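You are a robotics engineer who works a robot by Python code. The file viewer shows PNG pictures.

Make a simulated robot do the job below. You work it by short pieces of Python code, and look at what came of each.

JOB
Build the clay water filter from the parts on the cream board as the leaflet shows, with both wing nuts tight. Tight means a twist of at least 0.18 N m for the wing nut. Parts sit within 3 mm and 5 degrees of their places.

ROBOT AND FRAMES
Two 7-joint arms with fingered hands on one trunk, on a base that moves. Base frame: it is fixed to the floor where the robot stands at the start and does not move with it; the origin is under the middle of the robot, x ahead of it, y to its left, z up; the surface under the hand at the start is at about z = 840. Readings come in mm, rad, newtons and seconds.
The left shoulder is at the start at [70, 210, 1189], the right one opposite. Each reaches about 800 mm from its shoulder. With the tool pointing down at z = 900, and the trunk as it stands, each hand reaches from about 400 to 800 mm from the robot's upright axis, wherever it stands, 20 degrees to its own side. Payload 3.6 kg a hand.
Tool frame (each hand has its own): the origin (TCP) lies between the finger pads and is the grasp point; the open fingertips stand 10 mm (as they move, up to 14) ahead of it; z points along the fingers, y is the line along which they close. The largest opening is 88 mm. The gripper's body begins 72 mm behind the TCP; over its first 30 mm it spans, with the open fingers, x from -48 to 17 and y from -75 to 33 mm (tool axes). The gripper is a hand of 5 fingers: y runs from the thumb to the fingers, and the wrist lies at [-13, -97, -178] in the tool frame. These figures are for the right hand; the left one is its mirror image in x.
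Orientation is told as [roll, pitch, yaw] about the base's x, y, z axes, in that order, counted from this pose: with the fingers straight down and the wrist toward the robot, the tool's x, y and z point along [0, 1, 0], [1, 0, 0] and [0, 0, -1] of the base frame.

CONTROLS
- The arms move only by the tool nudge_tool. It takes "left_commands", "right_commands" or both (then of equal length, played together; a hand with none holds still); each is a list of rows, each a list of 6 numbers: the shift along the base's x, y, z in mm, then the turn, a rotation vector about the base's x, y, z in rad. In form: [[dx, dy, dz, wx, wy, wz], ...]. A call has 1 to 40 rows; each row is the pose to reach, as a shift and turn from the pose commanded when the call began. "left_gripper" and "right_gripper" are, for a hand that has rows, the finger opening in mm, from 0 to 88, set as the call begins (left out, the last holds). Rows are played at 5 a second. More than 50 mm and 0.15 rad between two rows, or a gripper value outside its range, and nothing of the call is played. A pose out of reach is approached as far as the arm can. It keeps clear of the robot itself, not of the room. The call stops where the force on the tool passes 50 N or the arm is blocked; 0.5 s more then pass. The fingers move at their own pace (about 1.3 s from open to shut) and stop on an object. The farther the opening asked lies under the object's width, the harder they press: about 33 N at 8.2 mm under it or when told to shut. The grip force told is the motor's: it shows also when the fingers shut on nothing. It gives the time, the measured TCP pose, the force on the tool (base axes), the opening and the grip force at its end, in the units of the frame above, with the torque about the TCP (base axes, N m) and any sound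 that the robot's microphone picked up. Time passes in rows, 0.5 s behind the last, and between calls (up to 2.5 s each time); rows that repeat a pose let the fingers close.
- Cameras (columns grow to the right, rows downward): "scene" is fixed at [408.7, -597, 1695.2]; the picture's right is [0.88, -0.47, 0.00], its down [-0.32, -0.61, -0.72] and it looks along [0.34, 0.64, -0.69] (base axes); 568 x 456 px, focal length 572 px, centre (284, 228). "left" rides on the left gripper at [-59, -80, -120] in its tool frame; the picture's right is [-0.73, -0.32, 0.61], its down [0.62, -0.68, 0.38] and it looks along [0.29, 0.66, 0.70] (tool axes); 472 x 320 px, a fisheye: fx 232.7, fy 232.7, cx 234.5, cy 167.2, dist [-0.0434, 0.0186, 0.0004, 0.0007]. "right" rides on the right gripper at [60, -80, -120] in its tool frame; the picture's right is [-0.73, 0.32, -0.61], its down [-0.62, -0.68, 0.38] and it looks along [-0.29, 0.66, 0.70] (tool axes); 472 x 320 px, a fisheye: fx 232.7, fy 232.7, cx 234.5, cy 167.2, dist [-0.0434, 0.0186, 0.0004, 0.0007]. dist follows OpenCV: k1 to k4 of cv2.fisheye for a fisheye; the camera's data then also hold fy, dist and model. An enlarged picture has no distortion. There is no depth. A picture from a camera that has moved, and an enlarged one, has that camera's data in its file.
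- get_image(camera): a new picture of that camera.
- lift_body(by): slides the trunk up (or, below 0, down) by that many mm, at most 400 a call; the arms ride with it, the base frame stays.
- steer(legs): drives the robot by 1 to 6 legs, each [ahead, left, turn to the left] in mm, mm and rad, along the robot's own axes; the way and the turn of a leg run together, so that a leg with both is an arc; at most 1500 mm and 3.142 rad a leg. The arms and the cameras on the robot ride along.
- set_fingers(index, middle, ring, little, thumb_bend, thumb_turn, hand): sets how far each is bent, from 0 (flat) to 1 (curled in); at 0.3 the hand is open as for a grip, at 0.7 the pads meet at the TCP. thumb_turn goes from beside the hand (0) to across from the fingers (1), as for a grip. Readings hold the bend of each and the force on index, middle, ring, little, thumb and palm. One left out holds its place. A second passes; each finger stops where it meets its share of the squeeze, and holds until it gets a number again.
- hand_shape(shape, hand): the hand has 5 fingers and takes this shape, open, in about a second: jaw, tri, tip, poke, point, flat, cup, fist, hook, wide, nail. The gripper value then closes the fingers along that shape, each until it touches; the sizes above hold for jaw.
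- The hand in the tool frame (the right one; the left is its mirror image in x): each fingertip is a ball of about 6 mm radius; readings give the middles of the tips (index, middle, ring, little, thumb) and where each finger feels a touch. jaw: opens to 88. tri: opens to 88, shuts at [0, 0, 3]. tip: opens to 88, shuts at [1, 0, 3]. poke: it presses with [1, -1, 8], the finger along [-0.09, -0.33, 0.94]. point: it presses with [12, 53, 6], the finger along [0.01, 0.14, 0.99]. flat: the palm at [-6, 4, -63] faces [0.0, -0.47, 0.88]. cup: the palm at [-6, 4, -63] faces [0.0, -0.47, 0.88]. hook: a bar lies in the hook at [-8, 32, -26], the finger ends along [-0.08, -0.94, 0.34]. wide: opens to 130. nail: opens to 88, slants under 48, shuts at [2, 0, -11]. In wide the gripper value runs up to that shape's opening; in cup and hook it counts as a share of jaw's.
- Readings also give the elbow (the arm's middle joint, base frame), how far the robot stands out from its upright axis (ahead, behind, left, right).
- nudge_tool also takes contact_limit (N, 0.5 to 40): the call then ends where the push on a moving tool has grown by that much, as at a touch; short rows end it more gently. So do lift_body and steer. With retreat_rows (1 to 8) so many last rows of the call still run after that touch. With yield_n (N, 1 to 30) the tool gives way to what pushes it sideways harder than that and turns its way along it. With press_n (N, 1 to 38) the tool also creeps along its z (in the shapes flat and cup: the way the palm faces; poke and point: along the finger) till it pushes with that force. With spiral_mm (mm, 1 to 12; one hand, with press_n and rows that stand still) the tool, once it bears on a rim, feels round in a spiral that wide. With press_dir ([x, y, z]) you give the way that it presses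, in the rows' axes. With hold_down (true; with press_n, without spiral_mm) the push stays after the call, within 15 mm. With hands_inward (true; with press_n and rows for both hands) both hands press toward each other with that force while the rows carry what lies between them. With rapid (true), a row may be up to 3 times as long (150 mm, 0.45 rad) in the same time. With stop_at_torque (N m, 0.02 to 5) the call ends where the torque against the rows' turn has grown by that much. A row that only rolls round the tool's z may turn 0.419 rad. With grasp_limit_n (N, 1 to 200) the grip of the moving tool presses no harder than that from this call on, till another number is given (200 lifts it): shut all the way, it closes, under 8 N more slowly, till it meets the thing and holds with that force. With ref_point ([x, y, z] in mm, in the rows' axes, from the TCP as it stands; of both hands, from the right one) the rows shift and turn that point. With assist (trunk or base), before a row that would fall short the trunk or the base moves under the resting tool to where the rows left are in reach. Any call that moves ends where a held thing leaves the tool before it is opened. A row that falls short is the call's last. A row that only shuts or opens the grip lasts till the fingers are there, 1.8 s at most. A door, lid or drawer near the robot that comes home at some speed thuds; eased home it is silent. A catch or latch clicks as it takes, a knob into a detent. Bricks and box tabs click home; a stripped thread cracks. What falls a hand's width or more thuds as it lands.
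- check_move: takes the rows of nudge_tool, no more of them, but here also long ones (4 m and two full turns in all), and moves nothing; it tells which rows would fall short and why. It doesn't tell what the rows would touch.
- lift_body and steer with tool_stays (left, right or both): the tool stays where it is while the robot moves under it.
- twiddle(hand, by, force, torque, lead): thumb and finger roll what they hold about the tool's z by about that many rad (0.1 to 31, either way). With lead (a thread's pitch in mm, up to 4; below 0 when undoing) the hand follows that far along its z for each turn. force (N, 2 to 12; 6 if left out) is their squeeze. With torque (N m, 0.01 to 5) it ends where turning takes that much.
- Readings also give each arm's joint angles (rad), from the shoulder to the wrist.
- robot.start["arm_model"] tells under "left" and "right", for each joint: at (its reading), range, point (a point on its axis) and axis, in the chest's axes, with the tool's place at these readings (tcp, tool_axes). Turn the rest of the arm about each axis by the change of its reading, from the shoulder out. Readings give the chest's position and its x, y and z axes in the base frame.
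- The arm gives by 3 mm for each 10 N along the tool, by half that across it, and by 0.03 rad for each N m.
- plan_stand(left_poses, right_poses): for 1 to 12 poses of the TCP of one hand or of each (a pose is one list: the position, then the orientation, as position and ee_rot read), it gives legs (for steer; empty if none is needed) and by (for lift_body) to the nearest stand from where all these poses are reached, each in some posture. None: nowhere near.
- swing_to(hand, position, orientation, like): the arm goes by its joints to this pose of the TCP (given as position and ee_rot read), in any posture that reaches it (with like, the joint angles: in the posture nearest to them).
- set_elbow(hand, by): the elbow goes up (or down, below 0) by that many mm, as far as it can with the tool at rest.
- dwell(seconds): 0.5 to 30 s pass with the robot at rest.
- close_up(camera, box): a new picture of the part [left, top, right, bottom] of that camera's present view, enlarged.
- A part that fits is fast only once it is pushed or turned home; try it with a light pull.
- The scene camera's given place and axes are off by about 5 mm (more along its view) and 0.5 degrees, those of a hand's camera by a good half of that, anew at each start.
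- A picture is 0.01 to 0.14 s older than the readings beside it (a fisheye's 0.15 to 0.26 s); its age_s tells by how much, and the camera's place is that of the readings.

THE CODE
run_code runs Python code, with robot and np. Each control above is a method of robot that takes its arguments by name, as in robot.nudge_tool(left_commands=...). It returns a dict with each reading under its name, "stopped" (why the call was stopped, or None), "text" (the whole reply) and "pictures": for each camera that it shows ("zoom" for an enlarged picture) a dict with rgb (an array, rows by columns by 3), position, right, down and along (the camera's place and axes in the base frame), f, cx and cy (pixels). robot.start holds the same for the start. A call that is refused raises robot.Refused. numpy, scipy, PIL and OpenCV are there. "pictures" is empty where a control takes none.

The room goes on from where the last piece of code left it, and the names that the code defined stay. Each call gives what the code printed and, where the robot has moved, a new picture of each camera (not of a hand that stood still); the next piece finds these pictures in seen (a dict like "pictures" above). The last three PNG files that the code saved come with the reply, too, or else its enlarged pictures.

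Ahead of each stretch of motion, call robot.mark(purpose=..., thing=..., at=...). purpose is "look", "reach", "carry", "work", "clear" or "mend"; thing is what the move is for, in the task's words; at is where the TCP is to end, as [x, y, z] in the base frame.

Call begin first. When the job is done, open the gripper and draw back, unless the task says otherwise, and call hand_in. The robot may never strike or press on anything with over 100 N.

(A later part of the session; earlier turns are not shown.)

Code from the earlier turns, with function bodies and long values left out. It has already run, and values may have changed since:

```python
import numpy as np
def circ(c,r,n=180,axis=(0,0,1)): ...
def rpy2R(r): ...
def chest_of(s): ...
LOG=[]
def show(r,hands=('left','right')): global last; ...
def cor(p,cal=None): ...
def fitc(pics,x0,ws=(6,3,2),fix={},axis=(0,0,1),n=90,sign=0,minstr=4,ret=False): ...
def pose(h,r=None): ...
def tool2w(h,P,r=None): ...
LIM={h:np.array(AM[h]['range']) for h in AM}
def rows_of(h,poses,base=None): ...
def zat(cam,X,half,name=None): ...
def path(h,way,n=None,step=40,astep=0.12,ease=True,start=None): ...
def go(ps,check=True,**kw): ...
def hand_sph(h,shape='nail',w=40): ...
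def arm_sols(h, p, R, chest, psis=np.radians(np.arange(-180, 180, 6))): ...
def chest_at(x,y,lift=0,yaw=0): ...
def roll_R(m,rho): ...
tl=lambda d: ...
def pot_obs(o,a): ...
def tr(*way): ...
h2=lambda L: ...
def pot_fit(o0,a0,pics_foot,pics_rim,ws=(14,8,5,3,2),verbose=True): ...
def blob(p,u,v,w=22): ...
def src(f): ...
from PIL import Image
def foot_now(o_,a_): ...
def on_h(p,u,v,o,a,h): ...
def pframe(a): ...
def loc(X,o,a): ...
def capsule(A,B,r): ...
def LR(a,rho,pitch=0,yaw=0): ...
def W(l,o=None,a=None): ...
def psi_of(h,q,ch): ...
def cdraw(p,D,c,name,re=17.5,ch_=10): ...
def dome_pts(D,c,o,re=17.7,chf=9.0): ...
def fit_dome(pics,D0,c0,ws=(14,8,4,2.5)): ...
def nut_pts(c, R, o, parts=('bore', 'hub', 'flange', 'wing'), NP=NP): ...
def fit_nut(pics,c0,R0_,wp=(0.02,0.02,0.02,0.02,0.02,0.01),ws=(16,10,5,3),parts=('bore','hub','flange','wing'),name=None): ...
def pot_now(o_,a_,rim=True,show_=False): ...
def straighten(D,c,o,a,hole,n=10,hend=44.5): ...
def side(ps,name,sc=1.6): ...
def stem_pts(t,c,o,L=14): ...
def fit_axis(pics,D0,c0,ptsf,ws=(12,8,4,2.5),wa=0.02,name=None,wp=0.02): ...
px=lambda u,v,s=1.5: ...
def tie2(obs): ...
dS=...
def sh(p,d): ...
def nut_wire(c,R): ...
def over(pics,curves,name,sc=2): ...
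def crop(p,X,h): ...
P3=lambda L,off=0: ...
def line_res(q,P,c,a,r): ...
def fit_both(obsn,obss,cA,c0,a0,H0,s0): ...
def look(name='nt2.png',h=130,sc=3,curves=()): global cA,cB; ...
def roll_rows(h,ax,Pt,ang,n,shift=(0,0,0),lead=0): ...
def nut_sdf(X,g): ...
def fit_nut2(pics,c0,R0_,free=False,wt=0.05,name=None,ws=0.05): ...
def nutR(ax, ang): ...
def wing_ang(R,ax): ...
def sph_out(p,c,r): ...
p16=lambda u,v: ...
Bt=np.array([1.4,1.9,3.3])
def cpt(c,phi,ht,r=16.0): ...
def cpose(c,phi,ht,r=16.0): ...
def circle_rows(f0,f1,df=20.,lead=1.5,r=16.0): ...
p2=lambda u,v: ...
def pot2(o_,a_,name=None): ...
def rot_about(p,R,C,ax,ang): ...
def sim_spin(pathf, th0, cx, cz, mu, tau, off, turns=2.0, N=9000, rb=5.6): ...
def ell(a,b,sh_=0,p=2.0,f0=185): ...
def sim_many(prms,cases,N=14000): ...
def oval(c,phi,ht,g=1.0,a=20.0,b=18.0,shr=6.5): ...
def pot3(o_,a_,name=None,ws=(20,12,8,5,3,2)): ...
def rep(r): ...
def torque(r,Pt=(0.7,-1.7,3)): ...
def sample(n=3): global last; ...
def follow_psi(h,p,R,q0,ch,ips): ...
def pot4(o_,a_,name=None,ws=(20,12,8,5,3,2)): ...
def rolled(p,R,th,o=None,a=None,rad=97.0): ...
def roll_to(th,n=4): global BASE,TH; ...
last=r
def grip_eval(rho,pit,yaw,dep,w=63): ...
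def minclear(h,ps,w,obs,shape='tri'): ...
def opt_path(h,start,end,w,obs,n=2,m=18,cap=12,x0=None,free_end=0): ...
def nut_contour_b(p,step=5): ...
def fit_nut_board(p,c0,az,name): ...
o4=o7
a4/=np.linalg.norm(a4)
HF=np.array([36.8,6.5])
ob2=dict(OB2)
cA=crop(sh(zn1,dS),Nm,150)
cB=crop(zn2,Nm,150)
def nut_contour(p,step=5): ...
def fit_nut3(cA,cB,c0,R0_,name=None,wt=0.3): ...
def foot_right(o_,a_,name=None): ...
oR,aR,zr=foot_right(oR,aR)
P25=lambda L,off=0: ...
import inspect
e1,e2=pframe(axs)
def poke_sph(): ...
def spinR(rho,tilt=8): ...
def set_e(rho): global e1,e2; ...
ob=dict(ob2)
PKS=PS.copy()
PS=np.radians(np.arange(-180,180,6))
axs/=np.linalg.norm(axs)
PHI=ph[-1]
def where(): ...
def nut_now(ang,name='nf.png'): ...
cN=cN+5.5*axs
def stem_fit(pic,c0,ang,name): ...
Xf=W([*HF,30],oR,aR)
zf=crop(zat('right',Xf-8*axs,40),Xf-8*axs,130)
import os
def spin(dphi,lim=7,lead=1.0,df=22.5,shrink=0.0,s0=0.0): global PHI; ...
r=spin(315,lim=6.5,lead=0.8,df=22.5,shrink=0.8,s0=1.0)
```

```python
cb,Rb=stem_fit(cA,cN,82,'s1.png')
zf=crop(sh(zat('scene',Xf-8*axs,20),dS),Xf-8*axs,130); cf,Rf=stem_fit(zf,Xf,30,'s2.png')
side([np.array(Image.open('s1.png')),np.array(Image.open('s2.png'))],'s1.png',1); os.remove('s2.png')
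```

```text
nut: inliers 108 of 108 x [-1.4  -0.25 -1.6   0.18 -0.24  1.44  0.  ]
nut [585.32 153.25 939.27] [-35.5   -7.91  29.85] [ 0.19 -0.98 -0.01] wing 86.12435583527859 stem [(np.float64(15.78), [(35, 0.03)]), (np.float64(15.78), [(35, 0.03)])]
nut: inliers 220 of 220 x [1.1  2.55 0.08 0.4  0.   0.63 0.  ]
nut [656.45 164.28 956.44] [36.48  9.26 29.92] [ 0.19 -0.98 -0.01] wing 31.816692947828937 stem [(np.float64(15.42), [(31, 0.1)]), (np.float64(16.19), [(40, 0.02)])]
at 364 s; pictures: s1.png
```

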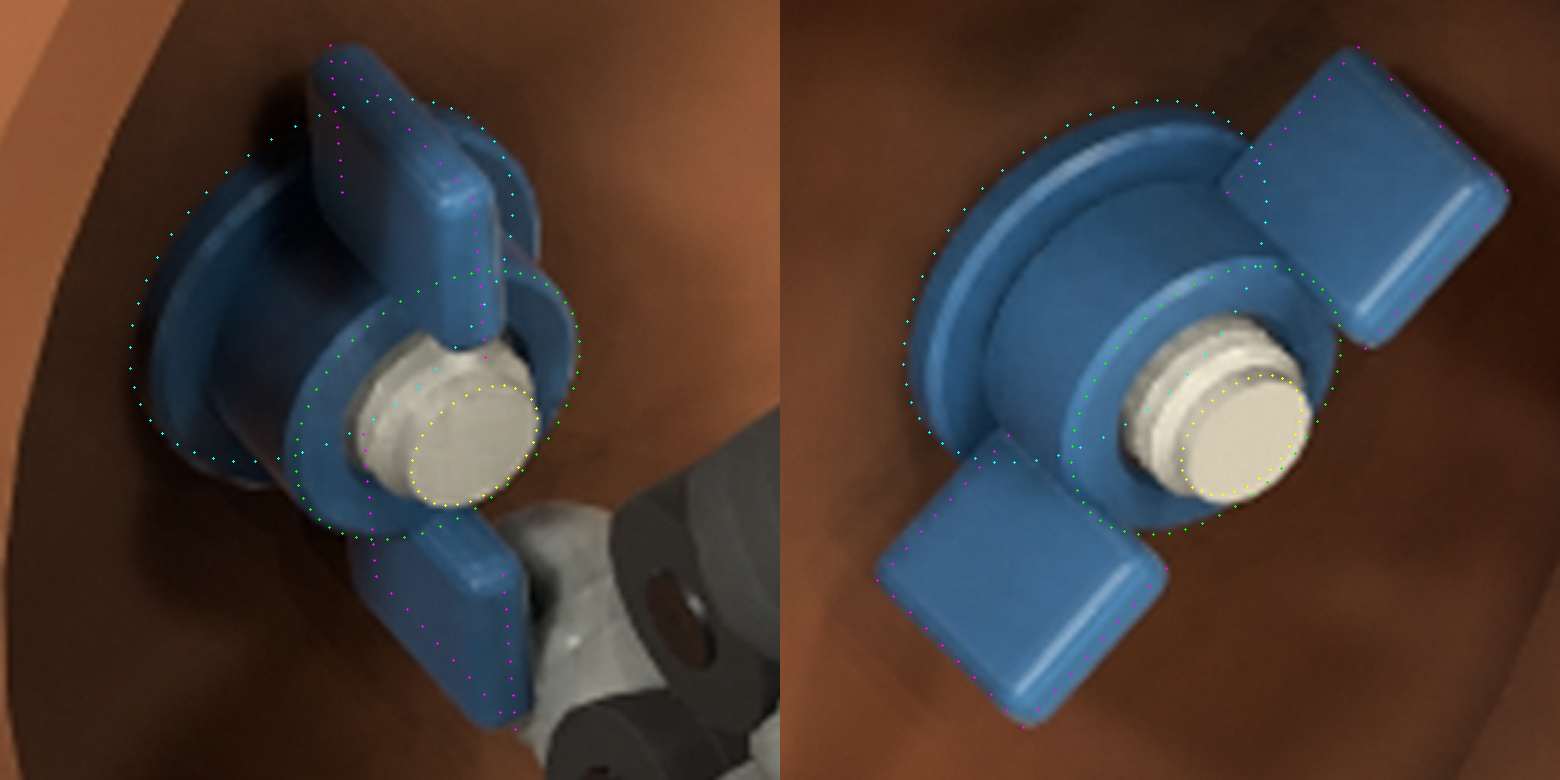

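```python
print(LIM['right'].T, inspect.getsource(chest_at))
ch=chest_of(last)
for rho in range(100,-131,-15):
    R_=roll_R(axs,rho); p_=cN-11*axs
    s=[t for t in arm_sols('right',p_,R_,ch) if t[1][5]<0]
    if s:
        b=max(s,key=lambda t:t[2]); print(rho,len(s),'psi',[int(np.degrees(PS[t[0]])) for t in (s[0],s[-1])],'best',int(np.degrees(PS[b[0]])),b[1].round(2),round(b[2],2),minclear('right',[(p_,R_)],24,ob).round(0).ravel())
    else: print(rho,'none')
```

```text
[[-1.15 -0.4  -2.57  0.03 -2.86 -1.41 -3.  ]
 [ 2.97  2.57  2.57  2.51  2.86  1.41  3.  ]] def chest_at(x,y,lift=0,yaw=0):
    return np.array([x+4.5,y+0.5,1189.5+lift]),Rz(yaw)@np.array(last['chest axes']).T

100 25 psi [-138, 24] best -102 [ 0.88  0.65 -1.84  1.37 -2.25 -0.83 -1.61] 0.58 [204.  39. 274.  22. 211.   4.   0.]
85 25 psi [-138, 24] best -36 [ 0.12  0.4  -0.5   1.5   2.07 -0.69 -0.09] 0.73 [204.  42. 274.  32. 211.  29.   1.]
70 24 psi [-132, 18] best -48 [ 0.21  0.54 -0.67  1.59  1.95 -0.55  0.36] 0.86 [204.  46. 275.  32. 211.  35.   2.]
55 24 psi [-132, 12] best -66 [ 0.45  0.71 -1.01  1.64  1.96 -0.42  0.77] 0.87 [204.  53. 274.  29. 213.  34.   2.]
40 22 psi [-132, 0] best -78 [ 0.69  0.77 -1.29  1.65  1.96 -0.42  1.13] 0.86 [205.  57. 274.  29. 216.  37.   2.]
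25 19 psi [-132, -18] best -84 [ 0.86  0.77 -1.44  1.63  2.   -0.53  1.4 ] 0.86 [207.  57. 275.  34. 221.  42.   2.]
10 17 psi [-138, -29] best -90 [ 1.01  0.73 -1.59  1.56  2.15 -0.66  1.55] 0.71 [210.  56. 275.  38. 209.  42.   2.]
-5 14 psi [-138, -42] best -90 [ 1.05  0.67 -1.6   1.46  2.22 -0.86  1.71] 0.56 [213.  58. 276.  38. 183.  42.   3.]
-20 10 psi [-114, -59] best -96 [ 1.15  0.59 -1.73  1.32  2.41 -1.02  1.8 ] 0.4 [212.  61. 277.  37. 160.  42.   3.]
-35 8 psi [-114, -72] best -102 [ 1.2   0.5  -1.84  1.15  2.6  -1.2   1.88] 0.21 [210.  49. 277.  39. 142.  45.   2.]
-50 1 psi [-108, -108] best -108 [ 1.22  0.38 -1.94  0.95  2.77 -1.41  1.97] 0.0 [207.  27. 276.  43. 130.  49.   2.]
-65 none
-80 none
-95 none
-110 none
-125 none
at 364 s; pictures: none, as the robot has not moved
```

```python
r=spin(105,lim=5.5,lead=0.3,df=15,shrink=1.2,s0=0.8); rep(r); where(); look('nt2.png',130,3)
```

```text
t 365.4 stopped: stopped in row 7 (right hand): the force on the tool changed by as much as was asked; the commanded pose now lies on the row's line, as far along as the tool got
left pos [569.9, 241.9, 941.7] rot [-0.592, 0.9, 0.504] F [-1.0, 0.7, -0.1] M [-0.18, 0.07, -0.1] w 36.1 gf 26.0
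   q [1.67, 0.721, -2.334, 1.871, 1.651, -0.415, 1.911] ff [12.2, 13.7, 0.1, 0.0, 26.8, 0.0]
right pos [571.0, 135.9, 939.0] rot [-1.007, 1.316, -2.408] F [0.3, 1.6, -6.0] M [0.05, 0.0, 0.02] w 0.0 gf 0.1
   q [1.285, 0.661, -1.904, 1.55, 2.297, -0.789, 1.873] ff [5.8, 0.0, 0.1, 0.0, 0.1, 0.0]
TEXT: right joints allow a turn about the tool's z of: [0.873, -2.793] | stopped in row 7 (right hand): the force on the tool changed by as much as was asked; the commanded pose now lies on the row's line, as far along as the tool got
L [-1.0, 0.7, -0.1] M [-0.18, 0.07, -0.1] | R [0.3, 1.6, -6.0] M [0.05, 0.0, 0.02] ff [5.8, 0.0, 0.1, 0.0, 0.1, 0.0] w 0.0 gf 0.1
  tips [[1.3, 4.6, 3.6], [-8.1, -2.7, -40.3], [6.0, -2.8, -35.3]] touch [[-0.2, 2.1, 2.8], None, None, None, None]
PHI 267.5 ball [  9.  -15.9   9.9] 299.3898165776937
at 366 s; pictures: scene, right, nt2.png
```

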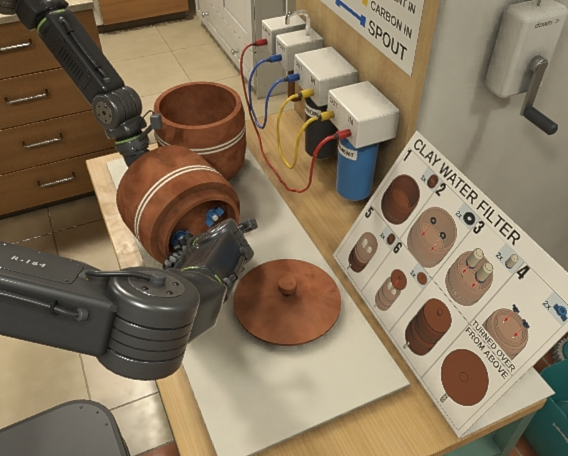

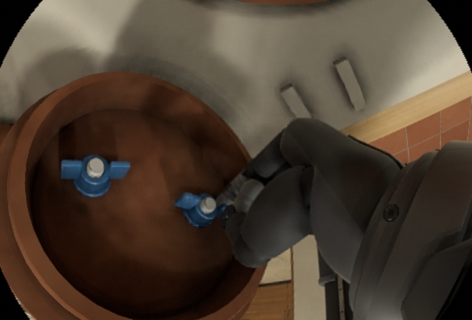

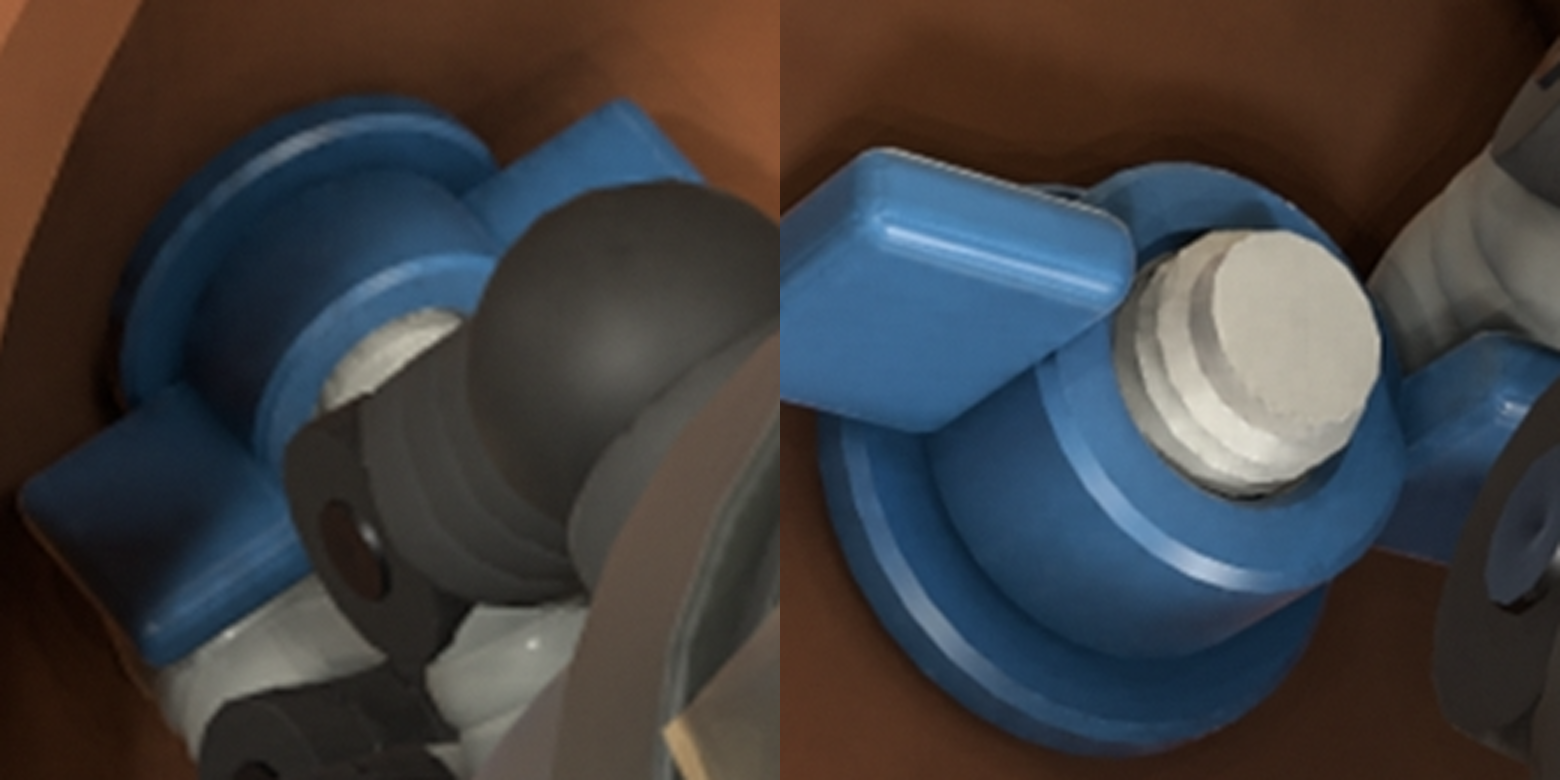

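```python
cb,Rb=stem_fit(cB,cN,7,'s1.png')
def rho_of(R,a=None):
    a=axs if a is None else a; ex,ez=pframe(a); return np.degrees(np.arctan2(R[:,0]@ez,R[:,0]@ex))
for k,r_ in enumerate(LOG):
    if 257<r_['time']<292:
        print(k,r_['time'],r_['right_shape'],r_['right_position'],round(rho_of(rpy2R(r_['right_ee_rot']))),'M',r_['right_moment'],'F',r_['right_contact_force'],'w',r_['right_gripper_width'],'ff',r_['right_finger forces'],'\n     tips',[r_['right_fingertips'][i] for i in (0,1,4)],'touch',r_.get('right_touch'),(r_['stopped'] or '')[:60])
```

```text
nut: inliers 179 of 183 x [-3.5  -1.32 -1.39  0.32 -0.5   1.69  0.  ]
nut [582.06 152.44 938.95] [-38.85  -8.23  29.54] [ 0.16 -0.99 -0.01] wing 11.816763332773615 stem [(np.float64(16.1), [(39, 0.02)]), (np.float64(16.1), [(39, 0.02)])]
102 257.9 poke [627.4, 109.5, 966.2] 85 M [0.01, 0.04, -0.02] F [0.3, -0.5, -0.4] w 0.0 ff [0.0, 0.0, 0.0, 0.1, 0.0, 0.0] 
     tips [[1.9, -2.7, 1.8], [-7.5, -3.2, -40.6], [5.5, -3.7, -34.4]] touch None 
103 258.9 tri [627.5, 109.8, 966.2] 85 M [0.0, -0.03, 0.0] F [0.7, -0.2, 0.4] w 79.1 ff [0.1, 0.0, 0.0, 0.1, 0.0, 0.1] 
     tips [[5.5, 43.7, 4.4], [-7.7, 43.2, 4.4], [-0.5, -46.8, 1.7]] touch None 
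104 268.7 tri [607.4, 146.9, 964.9] 94 M [0.0, -0.03, 0.03] F [-1.3, -6.6, 1.3] w 24.8 ff [0.1, 2.4, 0.0, 0.0, 5.2, 0.1] 
     tips [[7.6, 18.6, 3.3], [-6.7, 17.4, 2.1], [0.0, -19.2, 1.5]] touch [None, [-7.4, 42.5, -17.0], None, None, [3.0, -21.2, 9.6]] 
105 269.7 tri [611.1, 146.3, 967.6] 94 M [0.0, 0.06, -0.01] F [-2.5, -1.5, -2.1] w 25.1 ff [0.0, 2.7, 0.0, 0.0, 1.1, 0.0] 
     tips [[6.5, 18.3, 2.9], [-8.0, 19.0, 2.8], [0.9, -21.0, 3.3]] touch [None, [-5.6, 42.1, -15.0], None, None, [2.7, -24.0, 10.9]] 
106 271.5 tri [610.5, 146.4, 968.8] 94 M [-0.02, 0.03, -0.1] F [-0.9, 0.1, 0.1] w 9.8 ff [8.7, 8.8, 0.1, 0.0, 17.1, 0.1] 
     tips [[8.5, 7.9, 3.6], [-8.1, 11.0, 2.7], [-0.8, -12.8, 1.9]] touch [[5.4, 6.7, 4.5], [-3.5, 9.0, 9.7], None, None, [-0.4, -9.1, 2.1]] 
107 274.6 tri [611.3, 144.5, 964.6] 63 M [-0.13, -0.08, -0.05] F [2.3, -0.8, -3.4] w 6.0 ff [21.2, 26.5, 0.0, 0.1, 22.1, 0.0] 
     tips [[9.3, 8.9, 4.1], [-6.3, 7.3, 2.0], [-4.0, -10.1, 0.6]] touch [[7.0, 6.6, 3.1], [-2.4, 3.5, 5.1], None, None, [-2.1, -6.8, 0.7]] 
108 278.2 tri [612.0, 145.4, 966.8] 48 M [0.01, -0.26, -0.02] F [-0.9, -1.2, 0.3] w 5.9 ff [19.6, 9.7, 0.0, 0.0, 29.2, 0.1] 
     tips [[7.5, 9.2, 2.7], [-8.8, 5.9, 1.4], [-3.2, -11.4, 1.5]] touch [[5.8, 7.3, 4.5], [-10.7, 4.7, 4.3], None, None, [-1.7, -8.2, 1.4]] 
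109 282.4 tri [612.2, 146.2, 966.9] 30 M [0.09, -0.24, -0.01] F [0.1, 0.6, 1.3] w 5.7 ff [20.7, 11.5, 0.0, 0.1, 32.5, 0.1] 
     tips [[7.7, 8.8, 3.0], [-8.9, 6.7, 2.5], [-4.9, -11.7, 1.3]] touch [[6.2, 6.8, 3.3], [-11.0, 4.3, 3.1], None, None, [-3.4, -9.2, 1.3]] 
110 285.6 tri [611.9, 146.1, 966.8] 30 M [0.02, -0.23, -0.01] F [-0.8, -0.1, 0.3] w 5.3 ff [17.9, 12.1, 0.0, 0.0, 30.5, 0.0] 
     tips [[7.7, 8.8, 3.0], [-8.9, 6.7, 2.5], [-4.9, -11.7, 1.3]] touch [[6.5, 6.1, 2.9], [-10.3, 5.3, 3.2], None, None, [-2.7, -9.7, 0.6]] stopped in row 4 (left hand): the torque grew by the amount 
111 288.9 tri [610.9, 145.0, 965.1] 30 M [-0.01, -0.14, -0.02] F [-2.0, -0.4, 0.4] w 5.3 ff [15.4, 12.7, 0.0, 0.0, 27.9, 0.0] 
     tips [[5.5, 8.1, 3.2], [-7.9, 7.2, 1.7], [-4.0, -10.6, 1.0]] touch [[6.3, 4.8, 2.9], [-10.0, 5.5, 3.0], None, None, [-3.0, -8.8, 2.2]] stopped in row 5 (left hand): the torque grew by the amount 
112 291.6 tri [611.0, 144.9, 965.5] 30 M [0.0, -0.05, -0.01] F [-0.1, 0.3, 0.8] w 22.1 ff [0.1, 0.0, 0.0, 0.1, 0.1, 0.0] 
     tips [[7.7, 17.1, 3.2], [-8.1, 16.4, 2.9], [0.1, -18.6, 2.4]] touch None
at 366 s; pictures: s1.png
```

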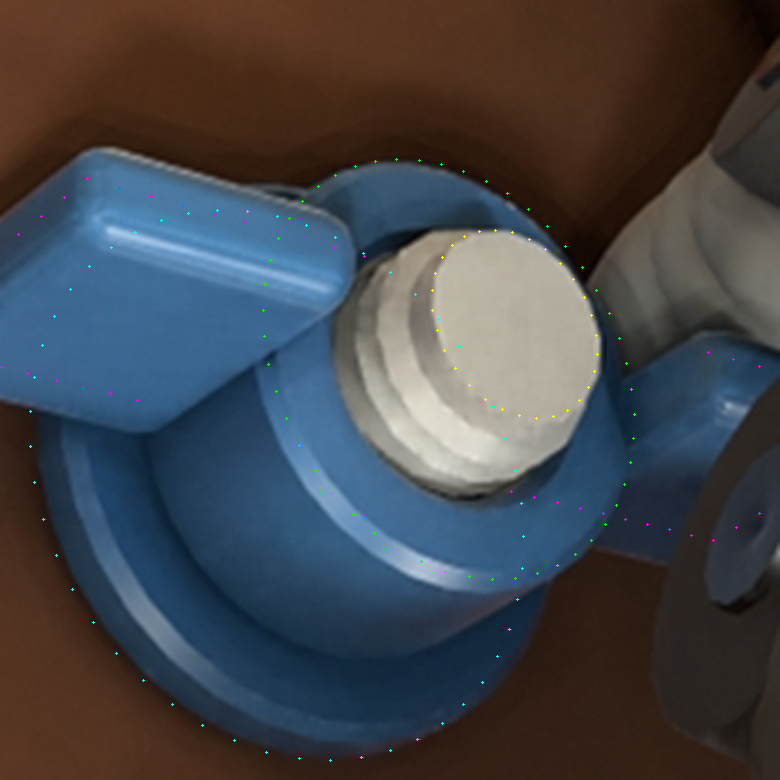

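```python
cN=np.array([583.6,152.6,939.2]); print(loc(cN,oR,aR))
axs=np.array([-0.17,0.985,0.0]); axs/=np.linalg.norm(axs)
Ptn=np.array([-0.3,-0.8,3.0])   # hub axis in the tool at fingertip height
def pinch_pose(c,rho,tilt=5,ht=8.0,back=0):
    R_=spinR(rho,tilt); return c-(ht+back)*axs-R_@Ptn,R_
ob=dict(ob2); ob['pot']=pot_obs(oR,aR)
def wallc(p_,R_,w):
    s=hand_sph('right','tri',w); s=s[s[:,2]<-8]; d=ob['pot'](s[:,:3]@R_.T+p_)-s[:,3]; return round(d.min(),1),s[np.argmin(d)]
for rho in (45,37,20,0,-20,-35,-45,-55,-65):
    p_,R_=pinch_pose(cN,rho); s=[t for t in arm_sols('right',p_,R_,ch) if t[1][5]<0]
    print(rho,wallc(p_,R_,26),wallc(p_,R_,8)[0],round(max([t[2] for t in s]+[-1]),2),minclear('right',[(p_,R_)],24,ob).round(0).ravel())
p,R=pose('right'); pb,Rb_=pinch_pose(cN,37,back=34)
rel=-e1*3.0
ps=[(p+np.array([0.5,0,-3]),R),(p+np.array([1,0,-3.5])-9*axs,R)]
ps+=path('right',[(pb,Rb_)],start=(p+np.array([2,0,-3])-16*axs,R),astep=0.14,ease=False)
ps.insert(2,(p+np.array([2,0,-3])-16*axs,R))
for q_,R_ in ps:
    X=PKS[:,:3]@R_.T+q_; print(loc(q_+R_@np.array(Bt),cN,axs).round(0),round(rho_of(R_)),[round(float((f(X)-PKS[:,3]).min())) for f in ob.values()])
print(robot.check_move(right_commands=rows_of('right',ps))['text'])
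```

```text
[-37.3   -7.98  29.46]
45 (np.float64(1.5), array([  0. , -31.8, -22. ,  10. ])) 6.0 0.78 [206.  60. 275.  30. 220.  37.   0.]
37 (np.float64(3.9), array([  0. , -31.8, -22. ,  10. ])) 8.2 0.78 [207.  61. 275.  32. 223.  39.   0.]
20 (np.float64(9.9), array([  0. , -31.8, -22. ,  10. ])) 13.3 0.83 [209.  60. 276.  39. 227.  43.   0.]
0 (np.float64(10.2), array([ -8. ,  23.7, -13. ,   8. ])) 11.3 0.69 [213.  60. 276.  38. 197.  44.   0.]
-20 (np.float64(6.0), array([ -8. ,  23.7, -13. ,   8. ])) 10.5 0.43 [211.  63. 276.  37. 162.  43.  -0.]
-35 (np.float64(3.9), array([ -8. ,  23.7, -13. ,   8. ])) 10.4 0.22 [209.  59. 275.  39. 141.  45.  -0.]
-45 (np.float64(3.0), array([ -8. ,  23.7, -13. ,   8. ])) 10.0 0.07 [207.  44. 274.  41. 132.  48.  -0.]
-55 (np.float64(2.6), array([ -8. ,  23.7, -13. ,   8. ])) 10.0 -1 [206.  31. 274.  44. 125.  51.  -0.]
-65 (np.float64(2.7), array([ -8. ,  23.7, -13. ,   8. ])) 10.4 -1 [205.  20. 273.  48. 116.  49.  -0.]
[-14.  -6. -11.] -12 [228, 71, 284, 47, 191, 54, 6]
[-13.  -6. -20.] -12 [235, 66, 293, 46, 188, 54, 14]
[-12.  -6. -28.] -12 [240, 63, 299, 47, 186, 54, 15]
[-10.  -5. -30.] -5 [240, 60, 301, 48, 197, 55, 18]
[ -8.  -5. -32.] 2 [240, 57, 302, 49, 208, 56, 21]
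[ -6.  -4. -34.] 9 [241, 55, 304, 45, 220, 52, 23]
[ -3.  -3. -36.] 16 [241, 54, 306, 41, 232, 48, 26]
[ -1.  -3. -38.] 23 [241, 53, 307, 37, 235, 45, 29]
[  1.  -2. -40.] 30 [242, 53, 309, 34, 231, 42, 32]
[  3.  -1. -42.] 37 [242, 51, 311, 32, 227, 39, 35]
every row is in reach
right fingertips at the last pose, as now bent (base frame): [[594.0, 112.0, 937.0], [588.0, 67.0, 940.0], [577.0, 59.0, 935.0], [568.0, 51.0, 929.0], [597.0, 73.0, 947.0]]
at 366 s; pictures: scene
```

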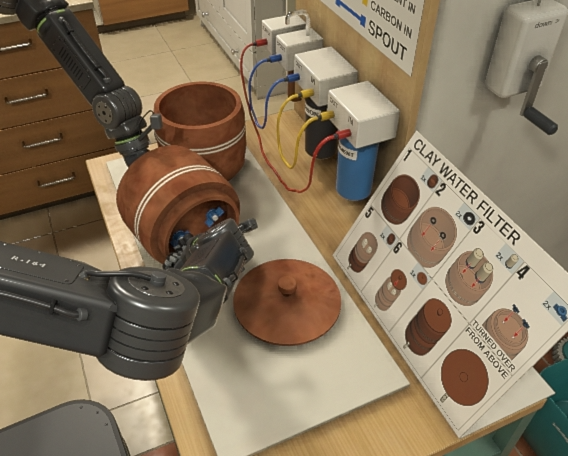

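```python
ps=[(p+np.array([0,0,-4.5])-1*axs,R),(p+np.array([0.5,0,-5])-9*axs,R),(p+np.array([2,0,-4.5])-17*axs,R)]
ps+=path('right',[(pb,Rb_)],start=ps[-1],astep=0.14,ease=False)
robot.mark(purpose='reach',thing='second wing nut',at=list(map(float,pinch_pose(cN,37)[0])))
r=go({'right':ps})
r=robot.hand_shape(shape='tri',hand='right'); show(r); rep(r)
look('nt2.png',130,3)
c5,R5,d5=fit_nut3(cA,cB,cN,nutR(axs,12),name='nf.png',wt=0.1); print(c5,R5[:,2],wing_ang(R5,axs))
cb,Rb=stem_fit(cB,cN,12,'s1.png')
```

```text
t 368.2 stopped: None
right pos [591.5, 106.6, 940.5] rot [1.456, 0.918, 0.026] F [-0.2, -0.3, 0.6] M [0.0, 0.0, 0.05] w 0.0 gf 0.0
   q [0.935, 0.88, -1.613, 1.716, 2.117, -0.272, 1.145] ff [0.0, 0.0, 0.0, 0.0, 0.1, 0.1]
TEXT: right joints allow a turn about the tool's z of: [1.571, -1.92]
t 369.2 stopped: None
left pos [569.6, 241.5, 941.9] rot [-0.589, 0.9, 0.505] F [-0.8, 0.1, -2.1] M [-0.11, -0.02, -0.03] w 37.0 gf 25.8
   q [1.669, 0.717, -2.335, 1.869, 1.644, -0.412, 1.92] ff [13.0, 13.4, 0.0, 0.0, 25.5, 0.1]
right pos [591.5, 106.7, 940.4] rot [1.455, 0.92, 0.026] F [-0.3, -0.5, 0.6] M [-0.01, 0.0, 0.01] w 80.7 gf 0.1
   q [0.934, 0.88, -1.611, 1.716, 2.117, -0.272, 1.147] ff [0.1, 0.0, 0.0, 0.0, 0.0, 0.1]
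L [-0.8, 0.1, -2.1] M [-0.11, -0.02, -0.03] | R [-0.3, -0.5, 0.6] M [-0.01, 0.0, 0.01] ff [0.1, 0.0, 0.0, 0.0, 0.0, 0.1] w 80.7 gf 0.1
  tips [[4.4, 46.8, 3.1], [-7.4, 44.0, 4.0], [0.0, -47.7, 2.4]] touch None
nut: inliers 151 of 152 x [ 2.92 -0.38  1.32  0.1   0.46 -0.13  0.  ]
nut: inliers 113 of 113 x [ 1.6  -2.64 -4.94  0.35  0.3  -0.18  0.  ]
rays 18 deg; tie [-1.1 -0.9 -1.2] along right ray 3.1
[586.37 154.34 937.71] [ 0.2  -0.98 -0.01] 11.36916255923775
nut: inliers 152 of 152 x [ 2.92 -0.38  1.34  0.09  0.44 -0.11  0.  ]
nut [586.72 151.78 939.44] [-34.34  -7.74  28.17] [ 0.19 -0.98 -0.  ] wing 11.673701617942374 stem [(np.float64(15.46), [(36, 0.08)]), (np.float64(16.25), [(38, 0.03)])]
at 369 s; pictures: scene, right, nt2.png, nf.png, s1.png
```

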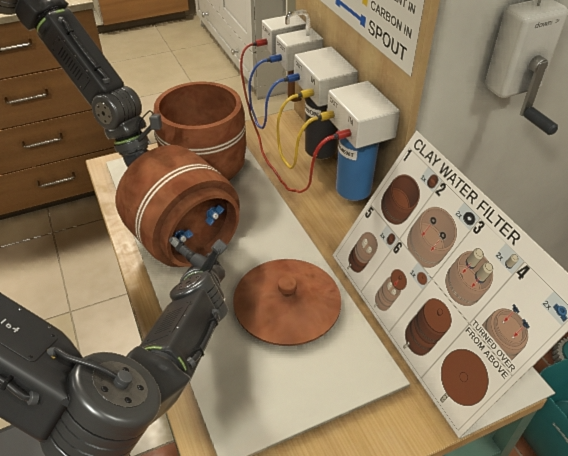

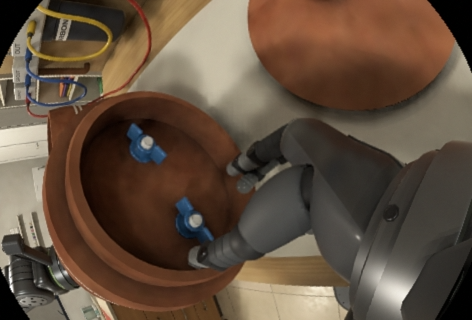

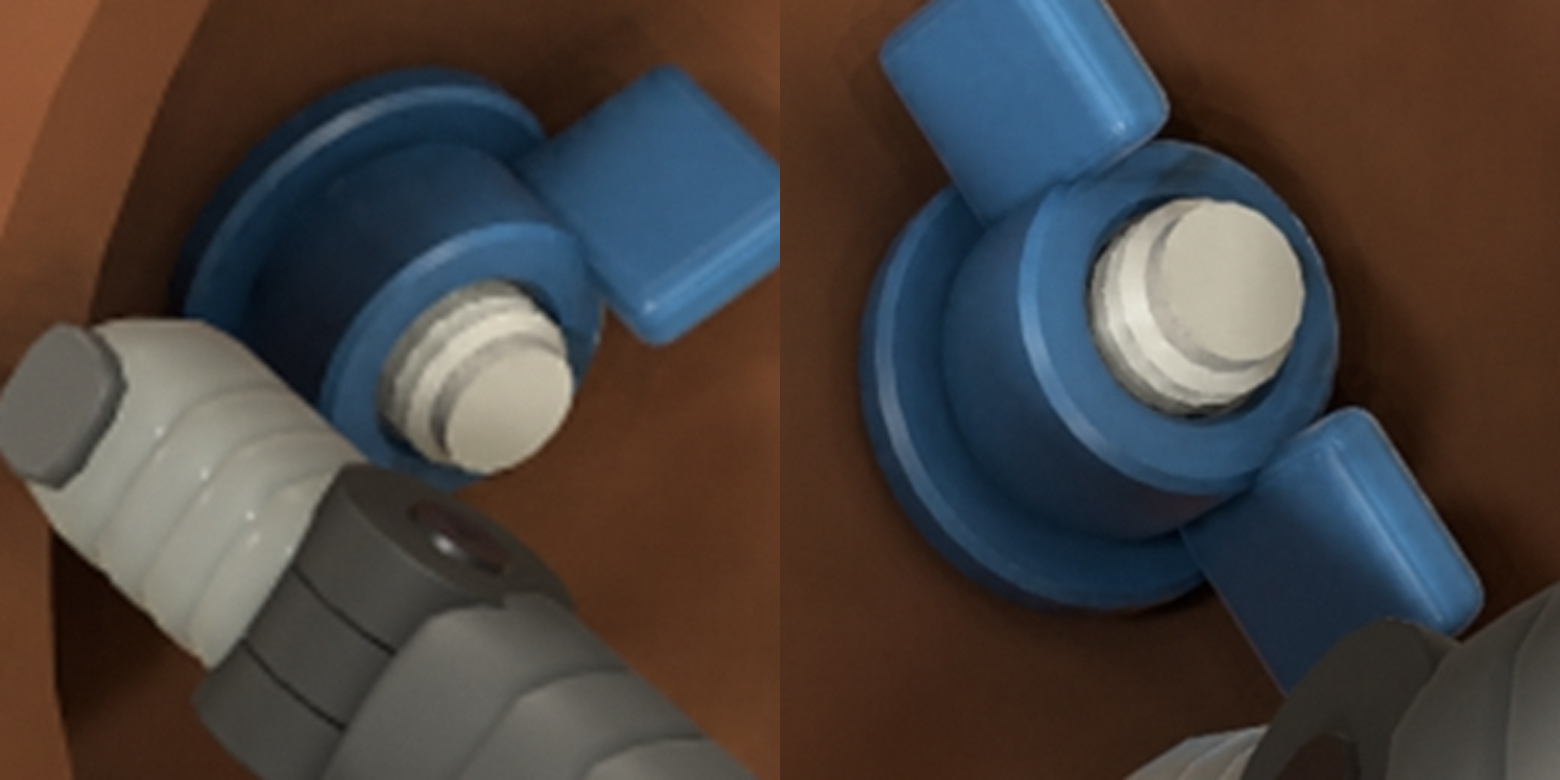

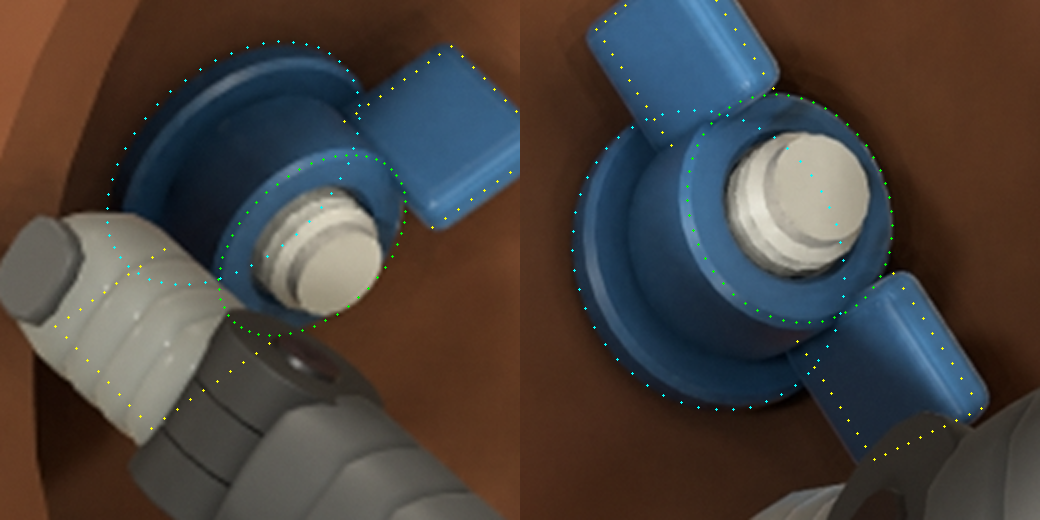

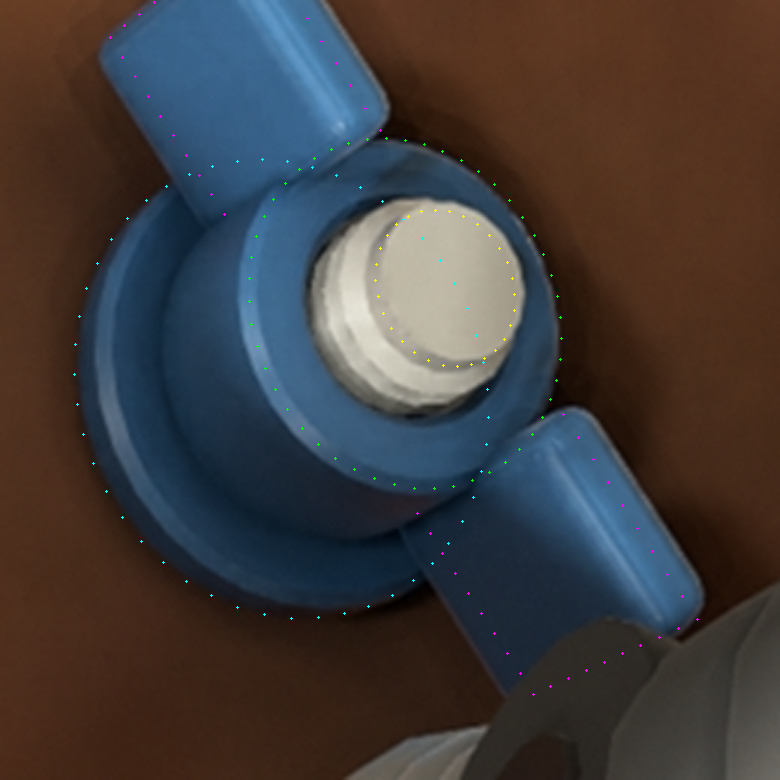

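```python
cN=np.array([586.4,152.6,939.2]); axs=np.array([-0.18,0.984,0.003]); axs/=np.linalg.norm(axs)
ps=[pinch_pose(cN,37,back=b) for b in (33,31.5,29.5,27,23,18,13,8,4,1,0,0)]
print(robot.check_move(right_commands=rows_of('right',ps))['text'])
r=robot.nudge_tool(right_commands=rows_of('right',ps),right_gripper=25,contact_limit=5); show(r); rep(r)
print(loc(tool2w('right',Ptn)[0],cN,axs))
look('nt2.png',130,3)
```

```text
every row is in reach
right fingertips at the last pose, as now bent (base frame): [[621.0, 147.0, 903.0], [610.0, 147.0, 898.0], [574.0, 94.0, 933.0], [566.0, 86.0, 929.0], [559.0, 143.0, 976.0]]
t 372.3 stopped: None
left pos [571.1, 241.6, 943.0] rot [-0.59, 0.899, 0.509] F [0.8, 2.0, -0.2] M [-0.04, 0.02, -0.01] w 45.8 gf 0.0
   q [1.67, 0.719, -2.335, 1.869, 1.644, -0.414, 1.922] ff [0.0, 0.1, 0.0, 0.0, 0.0, 0.0]
right pos [590.1, 143.0, 938.2] rot [1.456, 0.92, 0.035] F [-0.3, -0.2, -0.7] M [0.0, -0.02, 0.03] w 23.8 gf 0.0
   q [1.026, 0.794, -1.74, 1.717, 2.035, -0.18, 1.288] ff [0.0, 0.0, 0.1, 0.1, 0.7, 0.1]
TEXT: right joints allow a turn about the tool's z of: [1.571, -1.92]
L [0.8, 2.0, -0.2] M [-0.04, 0.02, -0.01] | R [-0.3, -0.2, -0.7] M [0.0, -0.02, 0.03] ff [0.0, 0.0, 0.1, 0.1, 0.7, 0.1] w 23.8 gf 0.0
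  tips [[6.9, 17.9, 4.7], [-7.4, 17.6, 3.0], [0.3, -19.2, 1.9]] touch [None, None, None, None, [2.8, -21.5, 9.7]]
[ 1.36 -0.73 -7.05]
at 372 s; pictures: scene, right, left, nt2.png
```

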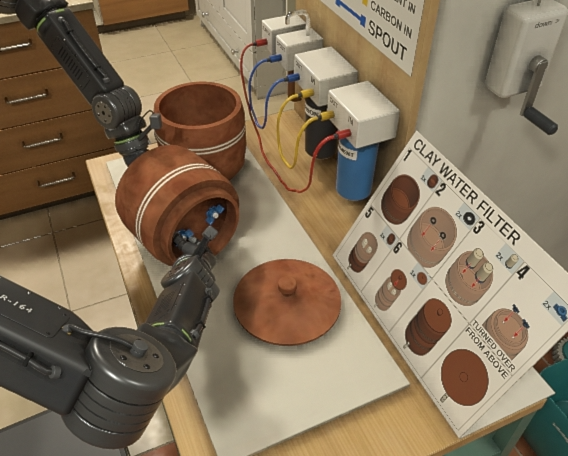

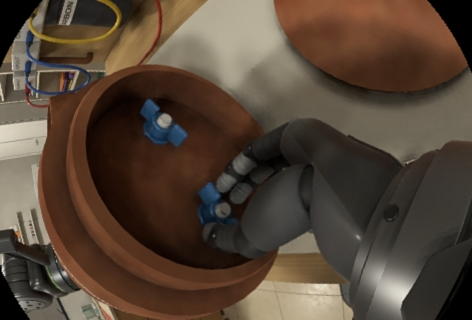

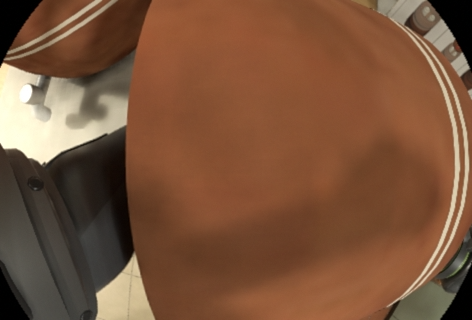

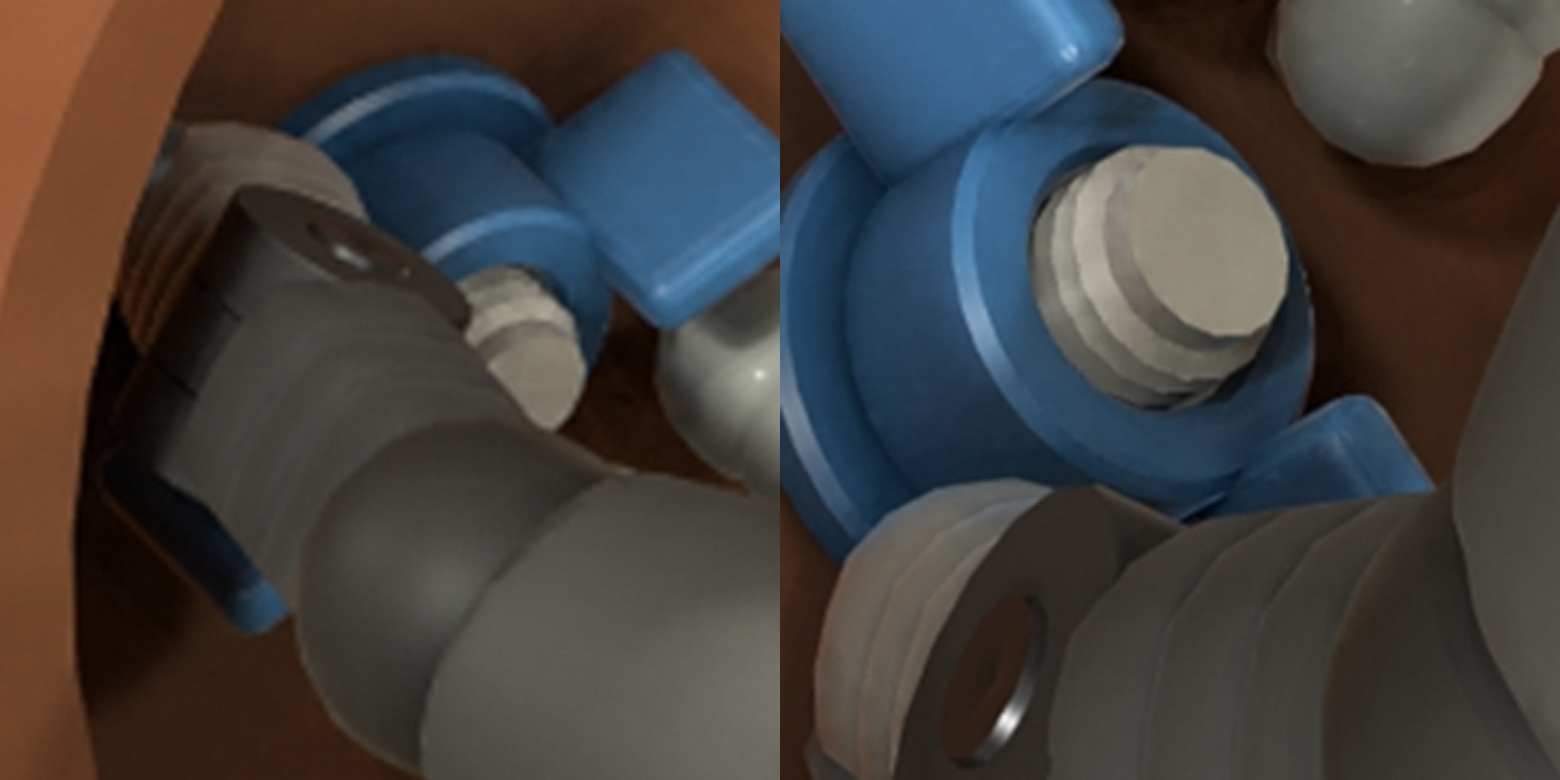

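```python
print(last['text'])
for r_ in LOG[-5:]: print(r_['time'],r_['left_fingertips'],r_.get('left_touch'),r_['left_bend'])
o_,a_=pot3(o4,a4,'p3.png'); print(o_,a_,o4,a4)
o2_,a2_,zr=foot_right(oR,aR,'fr.png'); print(o2_,a2_)
```

```text
time: 372.3
left_position: [571.1, 241.6, 943.0]
left_ee_rot: [-0.59, 0.899, 0.509]
left_contact_force: [0.8, 2.0, -0.2]
left_moment: [-0.04, 0.02, -0.01]
left_gripper_width: 45.8
left_grasp_force: 0.0
left_shape: tri
left_bend: [0.51, 0.48, 0.96, 0.97, 0.48, 1.0]
left_finger forces: [0.0, 0.1, 0.0, 0.0, 0.0, 0.0]
left_fingertips: [[-9.1, 26.5, 3.9], [8.3, 28.5, 4.9], [21.1, -5.7, -48.0], [31.6, -7.7, -52.7], [1.7, -34.2, 3.8]]
left_joint angles: [1.67, 0.719, -2.335, 1.869, 1.644, -0.414, 1.922]
left_elbow: [446.7, 553.5, 1295.5]
right_position: [590.1, 143.0, 938.2]
right_ee_rot: [1.456, 0.92, 0.035]
right_contact_force: [-0.3, -0.2, -0.7]
right_moment: [0.0, -0.02, 0.03]
right_gripper_width: 23.8
right_grasp_force: 0.0
right_shape: tri
right_bend: [0.59, 0.59, 0.95, 0.96, 0.59, 1.0]
right_finger forces: [0.0, 0.0, 0.1, 0.1, 0.7, 0.1]
right_fingertips: [[6.9, 17.9, 4.7], [-7.4, 17.6, 3.0], [-21.6, -6.1, -45.8], [-31.1, -7.2, -51.5], [0.3, -19.2, 1.9]]
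right_touch: [-, -, -, -, [2.8, -21.5, 9.7]]
right_joint angles: [1.026, 0.794, -1.74, 1.717, 2.035, -0.18, 1.288]
right_elbow: [395.2, -248.6, 1165.2]
right joints allow a turn about the tool's z of: [1.571, -1.92]
trunk travel left (down, up): [-826.0, 114.0]
robot x, y, heading: [129.4, 158.6, -0.004]
stands out: [503.0, 267.0, 475.0, 479.0]
chest position: [132.1, 160.9, 1290.8]
chest axes: [[1.0, -0.003, -0.0029], [0.003, 1.0, -0.0003], [0.0029, 0.0003, 1.0]]
363.5 [[-9.0, 24.8, 3.6], [6.3, 27.1, 4.1], [20.7, -3.9, -55.2], [30.9, -4.2, -59.4], [0.6, -31.4, 1.6]] [[-8.2, 21.5, 4.0], [6.7, 23.5, 3.0], None, None, [0.3, -28.6, 3.3]] [0.52, 0.5, 1.0, 1.0, 0.55, 1.0]
365.4 [[-9.0, 24.8, 3.6], [6.3, 27.1, 4.1], [20.7, -3.9, -55.2], [30.9, -4.2, -59.4], [0.6, -31.4, 1.6]] [[-8.4, 22.0, 4.3], [7.3, 23.9, 2.9], None, None, [-0.2, -28.3, 3.5]] [0.52, 0.5, 1.0, 1.0, 0.55, 1.0]
368.2 [[-6.9, 25.2, 3.0], [6.3, 27.1, 4.1], [20.7, -3.9, -55.2], [30.9, -4.2, -59.4], [0.6, -31.4, 1.6]] [[-6.9, 23.3, 2.3], [6.4, 24.1, 2.6], None, None, [-1.0, -29.5, 3.4]] [0.52, 0.51, 1.0, 1.0, 0.55, 1.0]
369.2 [[-6.9, 25.2, 3.0], [7.4, 27.2, 4.3], [20.7, -3.9, -55.2], [30.9, -4.2, -59.4], [0.6, -31.4, 1.6]] [[-6.2, 22.7, 2.9], [7.4, 24.4, 3.0], None, None, [0.0, -28.8, 2.5]] [0.52, 0.51, 1.0, 1.0, 0.55, 1.0]
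372.3 [[-9.1, 26.5, 3.9], [8.3, 28.5, 4.9], [21.1, -5.7, -48.0], [31.6, -7.7, -52.7], [1.7, -34.2, 3.8]] None [0.51, 0.48, 0.96, 0.97, 0.48, 1.0]
rh [[72.4, 0.0], [78.7, 0.0], [96.5, 20.7], [86.4, 159.5], [95.4, 159.5]] [(0, 26, 0.44), (0, 32, 0.37), (1, 29, 0.39), (1, 32, 0.39), (2, 23, 0.72), (2, 26, 0.32), (4, 1, 0.26)]
[626.56 132.76 953.79] [-0.15  0.98 -0.09] [624.48 132.86 947.86] [-0.16  0.99  0.  ]
rh [[72.4, 0.0], [78.7, 0.0], [96.5, 20.7]] [(0, 48, 0.25), (1, 45, 0.27), (2, 53, 0.2)]
[629.59 131.05 949.12] [-0.18  0.98 -0.02]
at 372 s; pictures: p3.png, zr.png, fr.png
```

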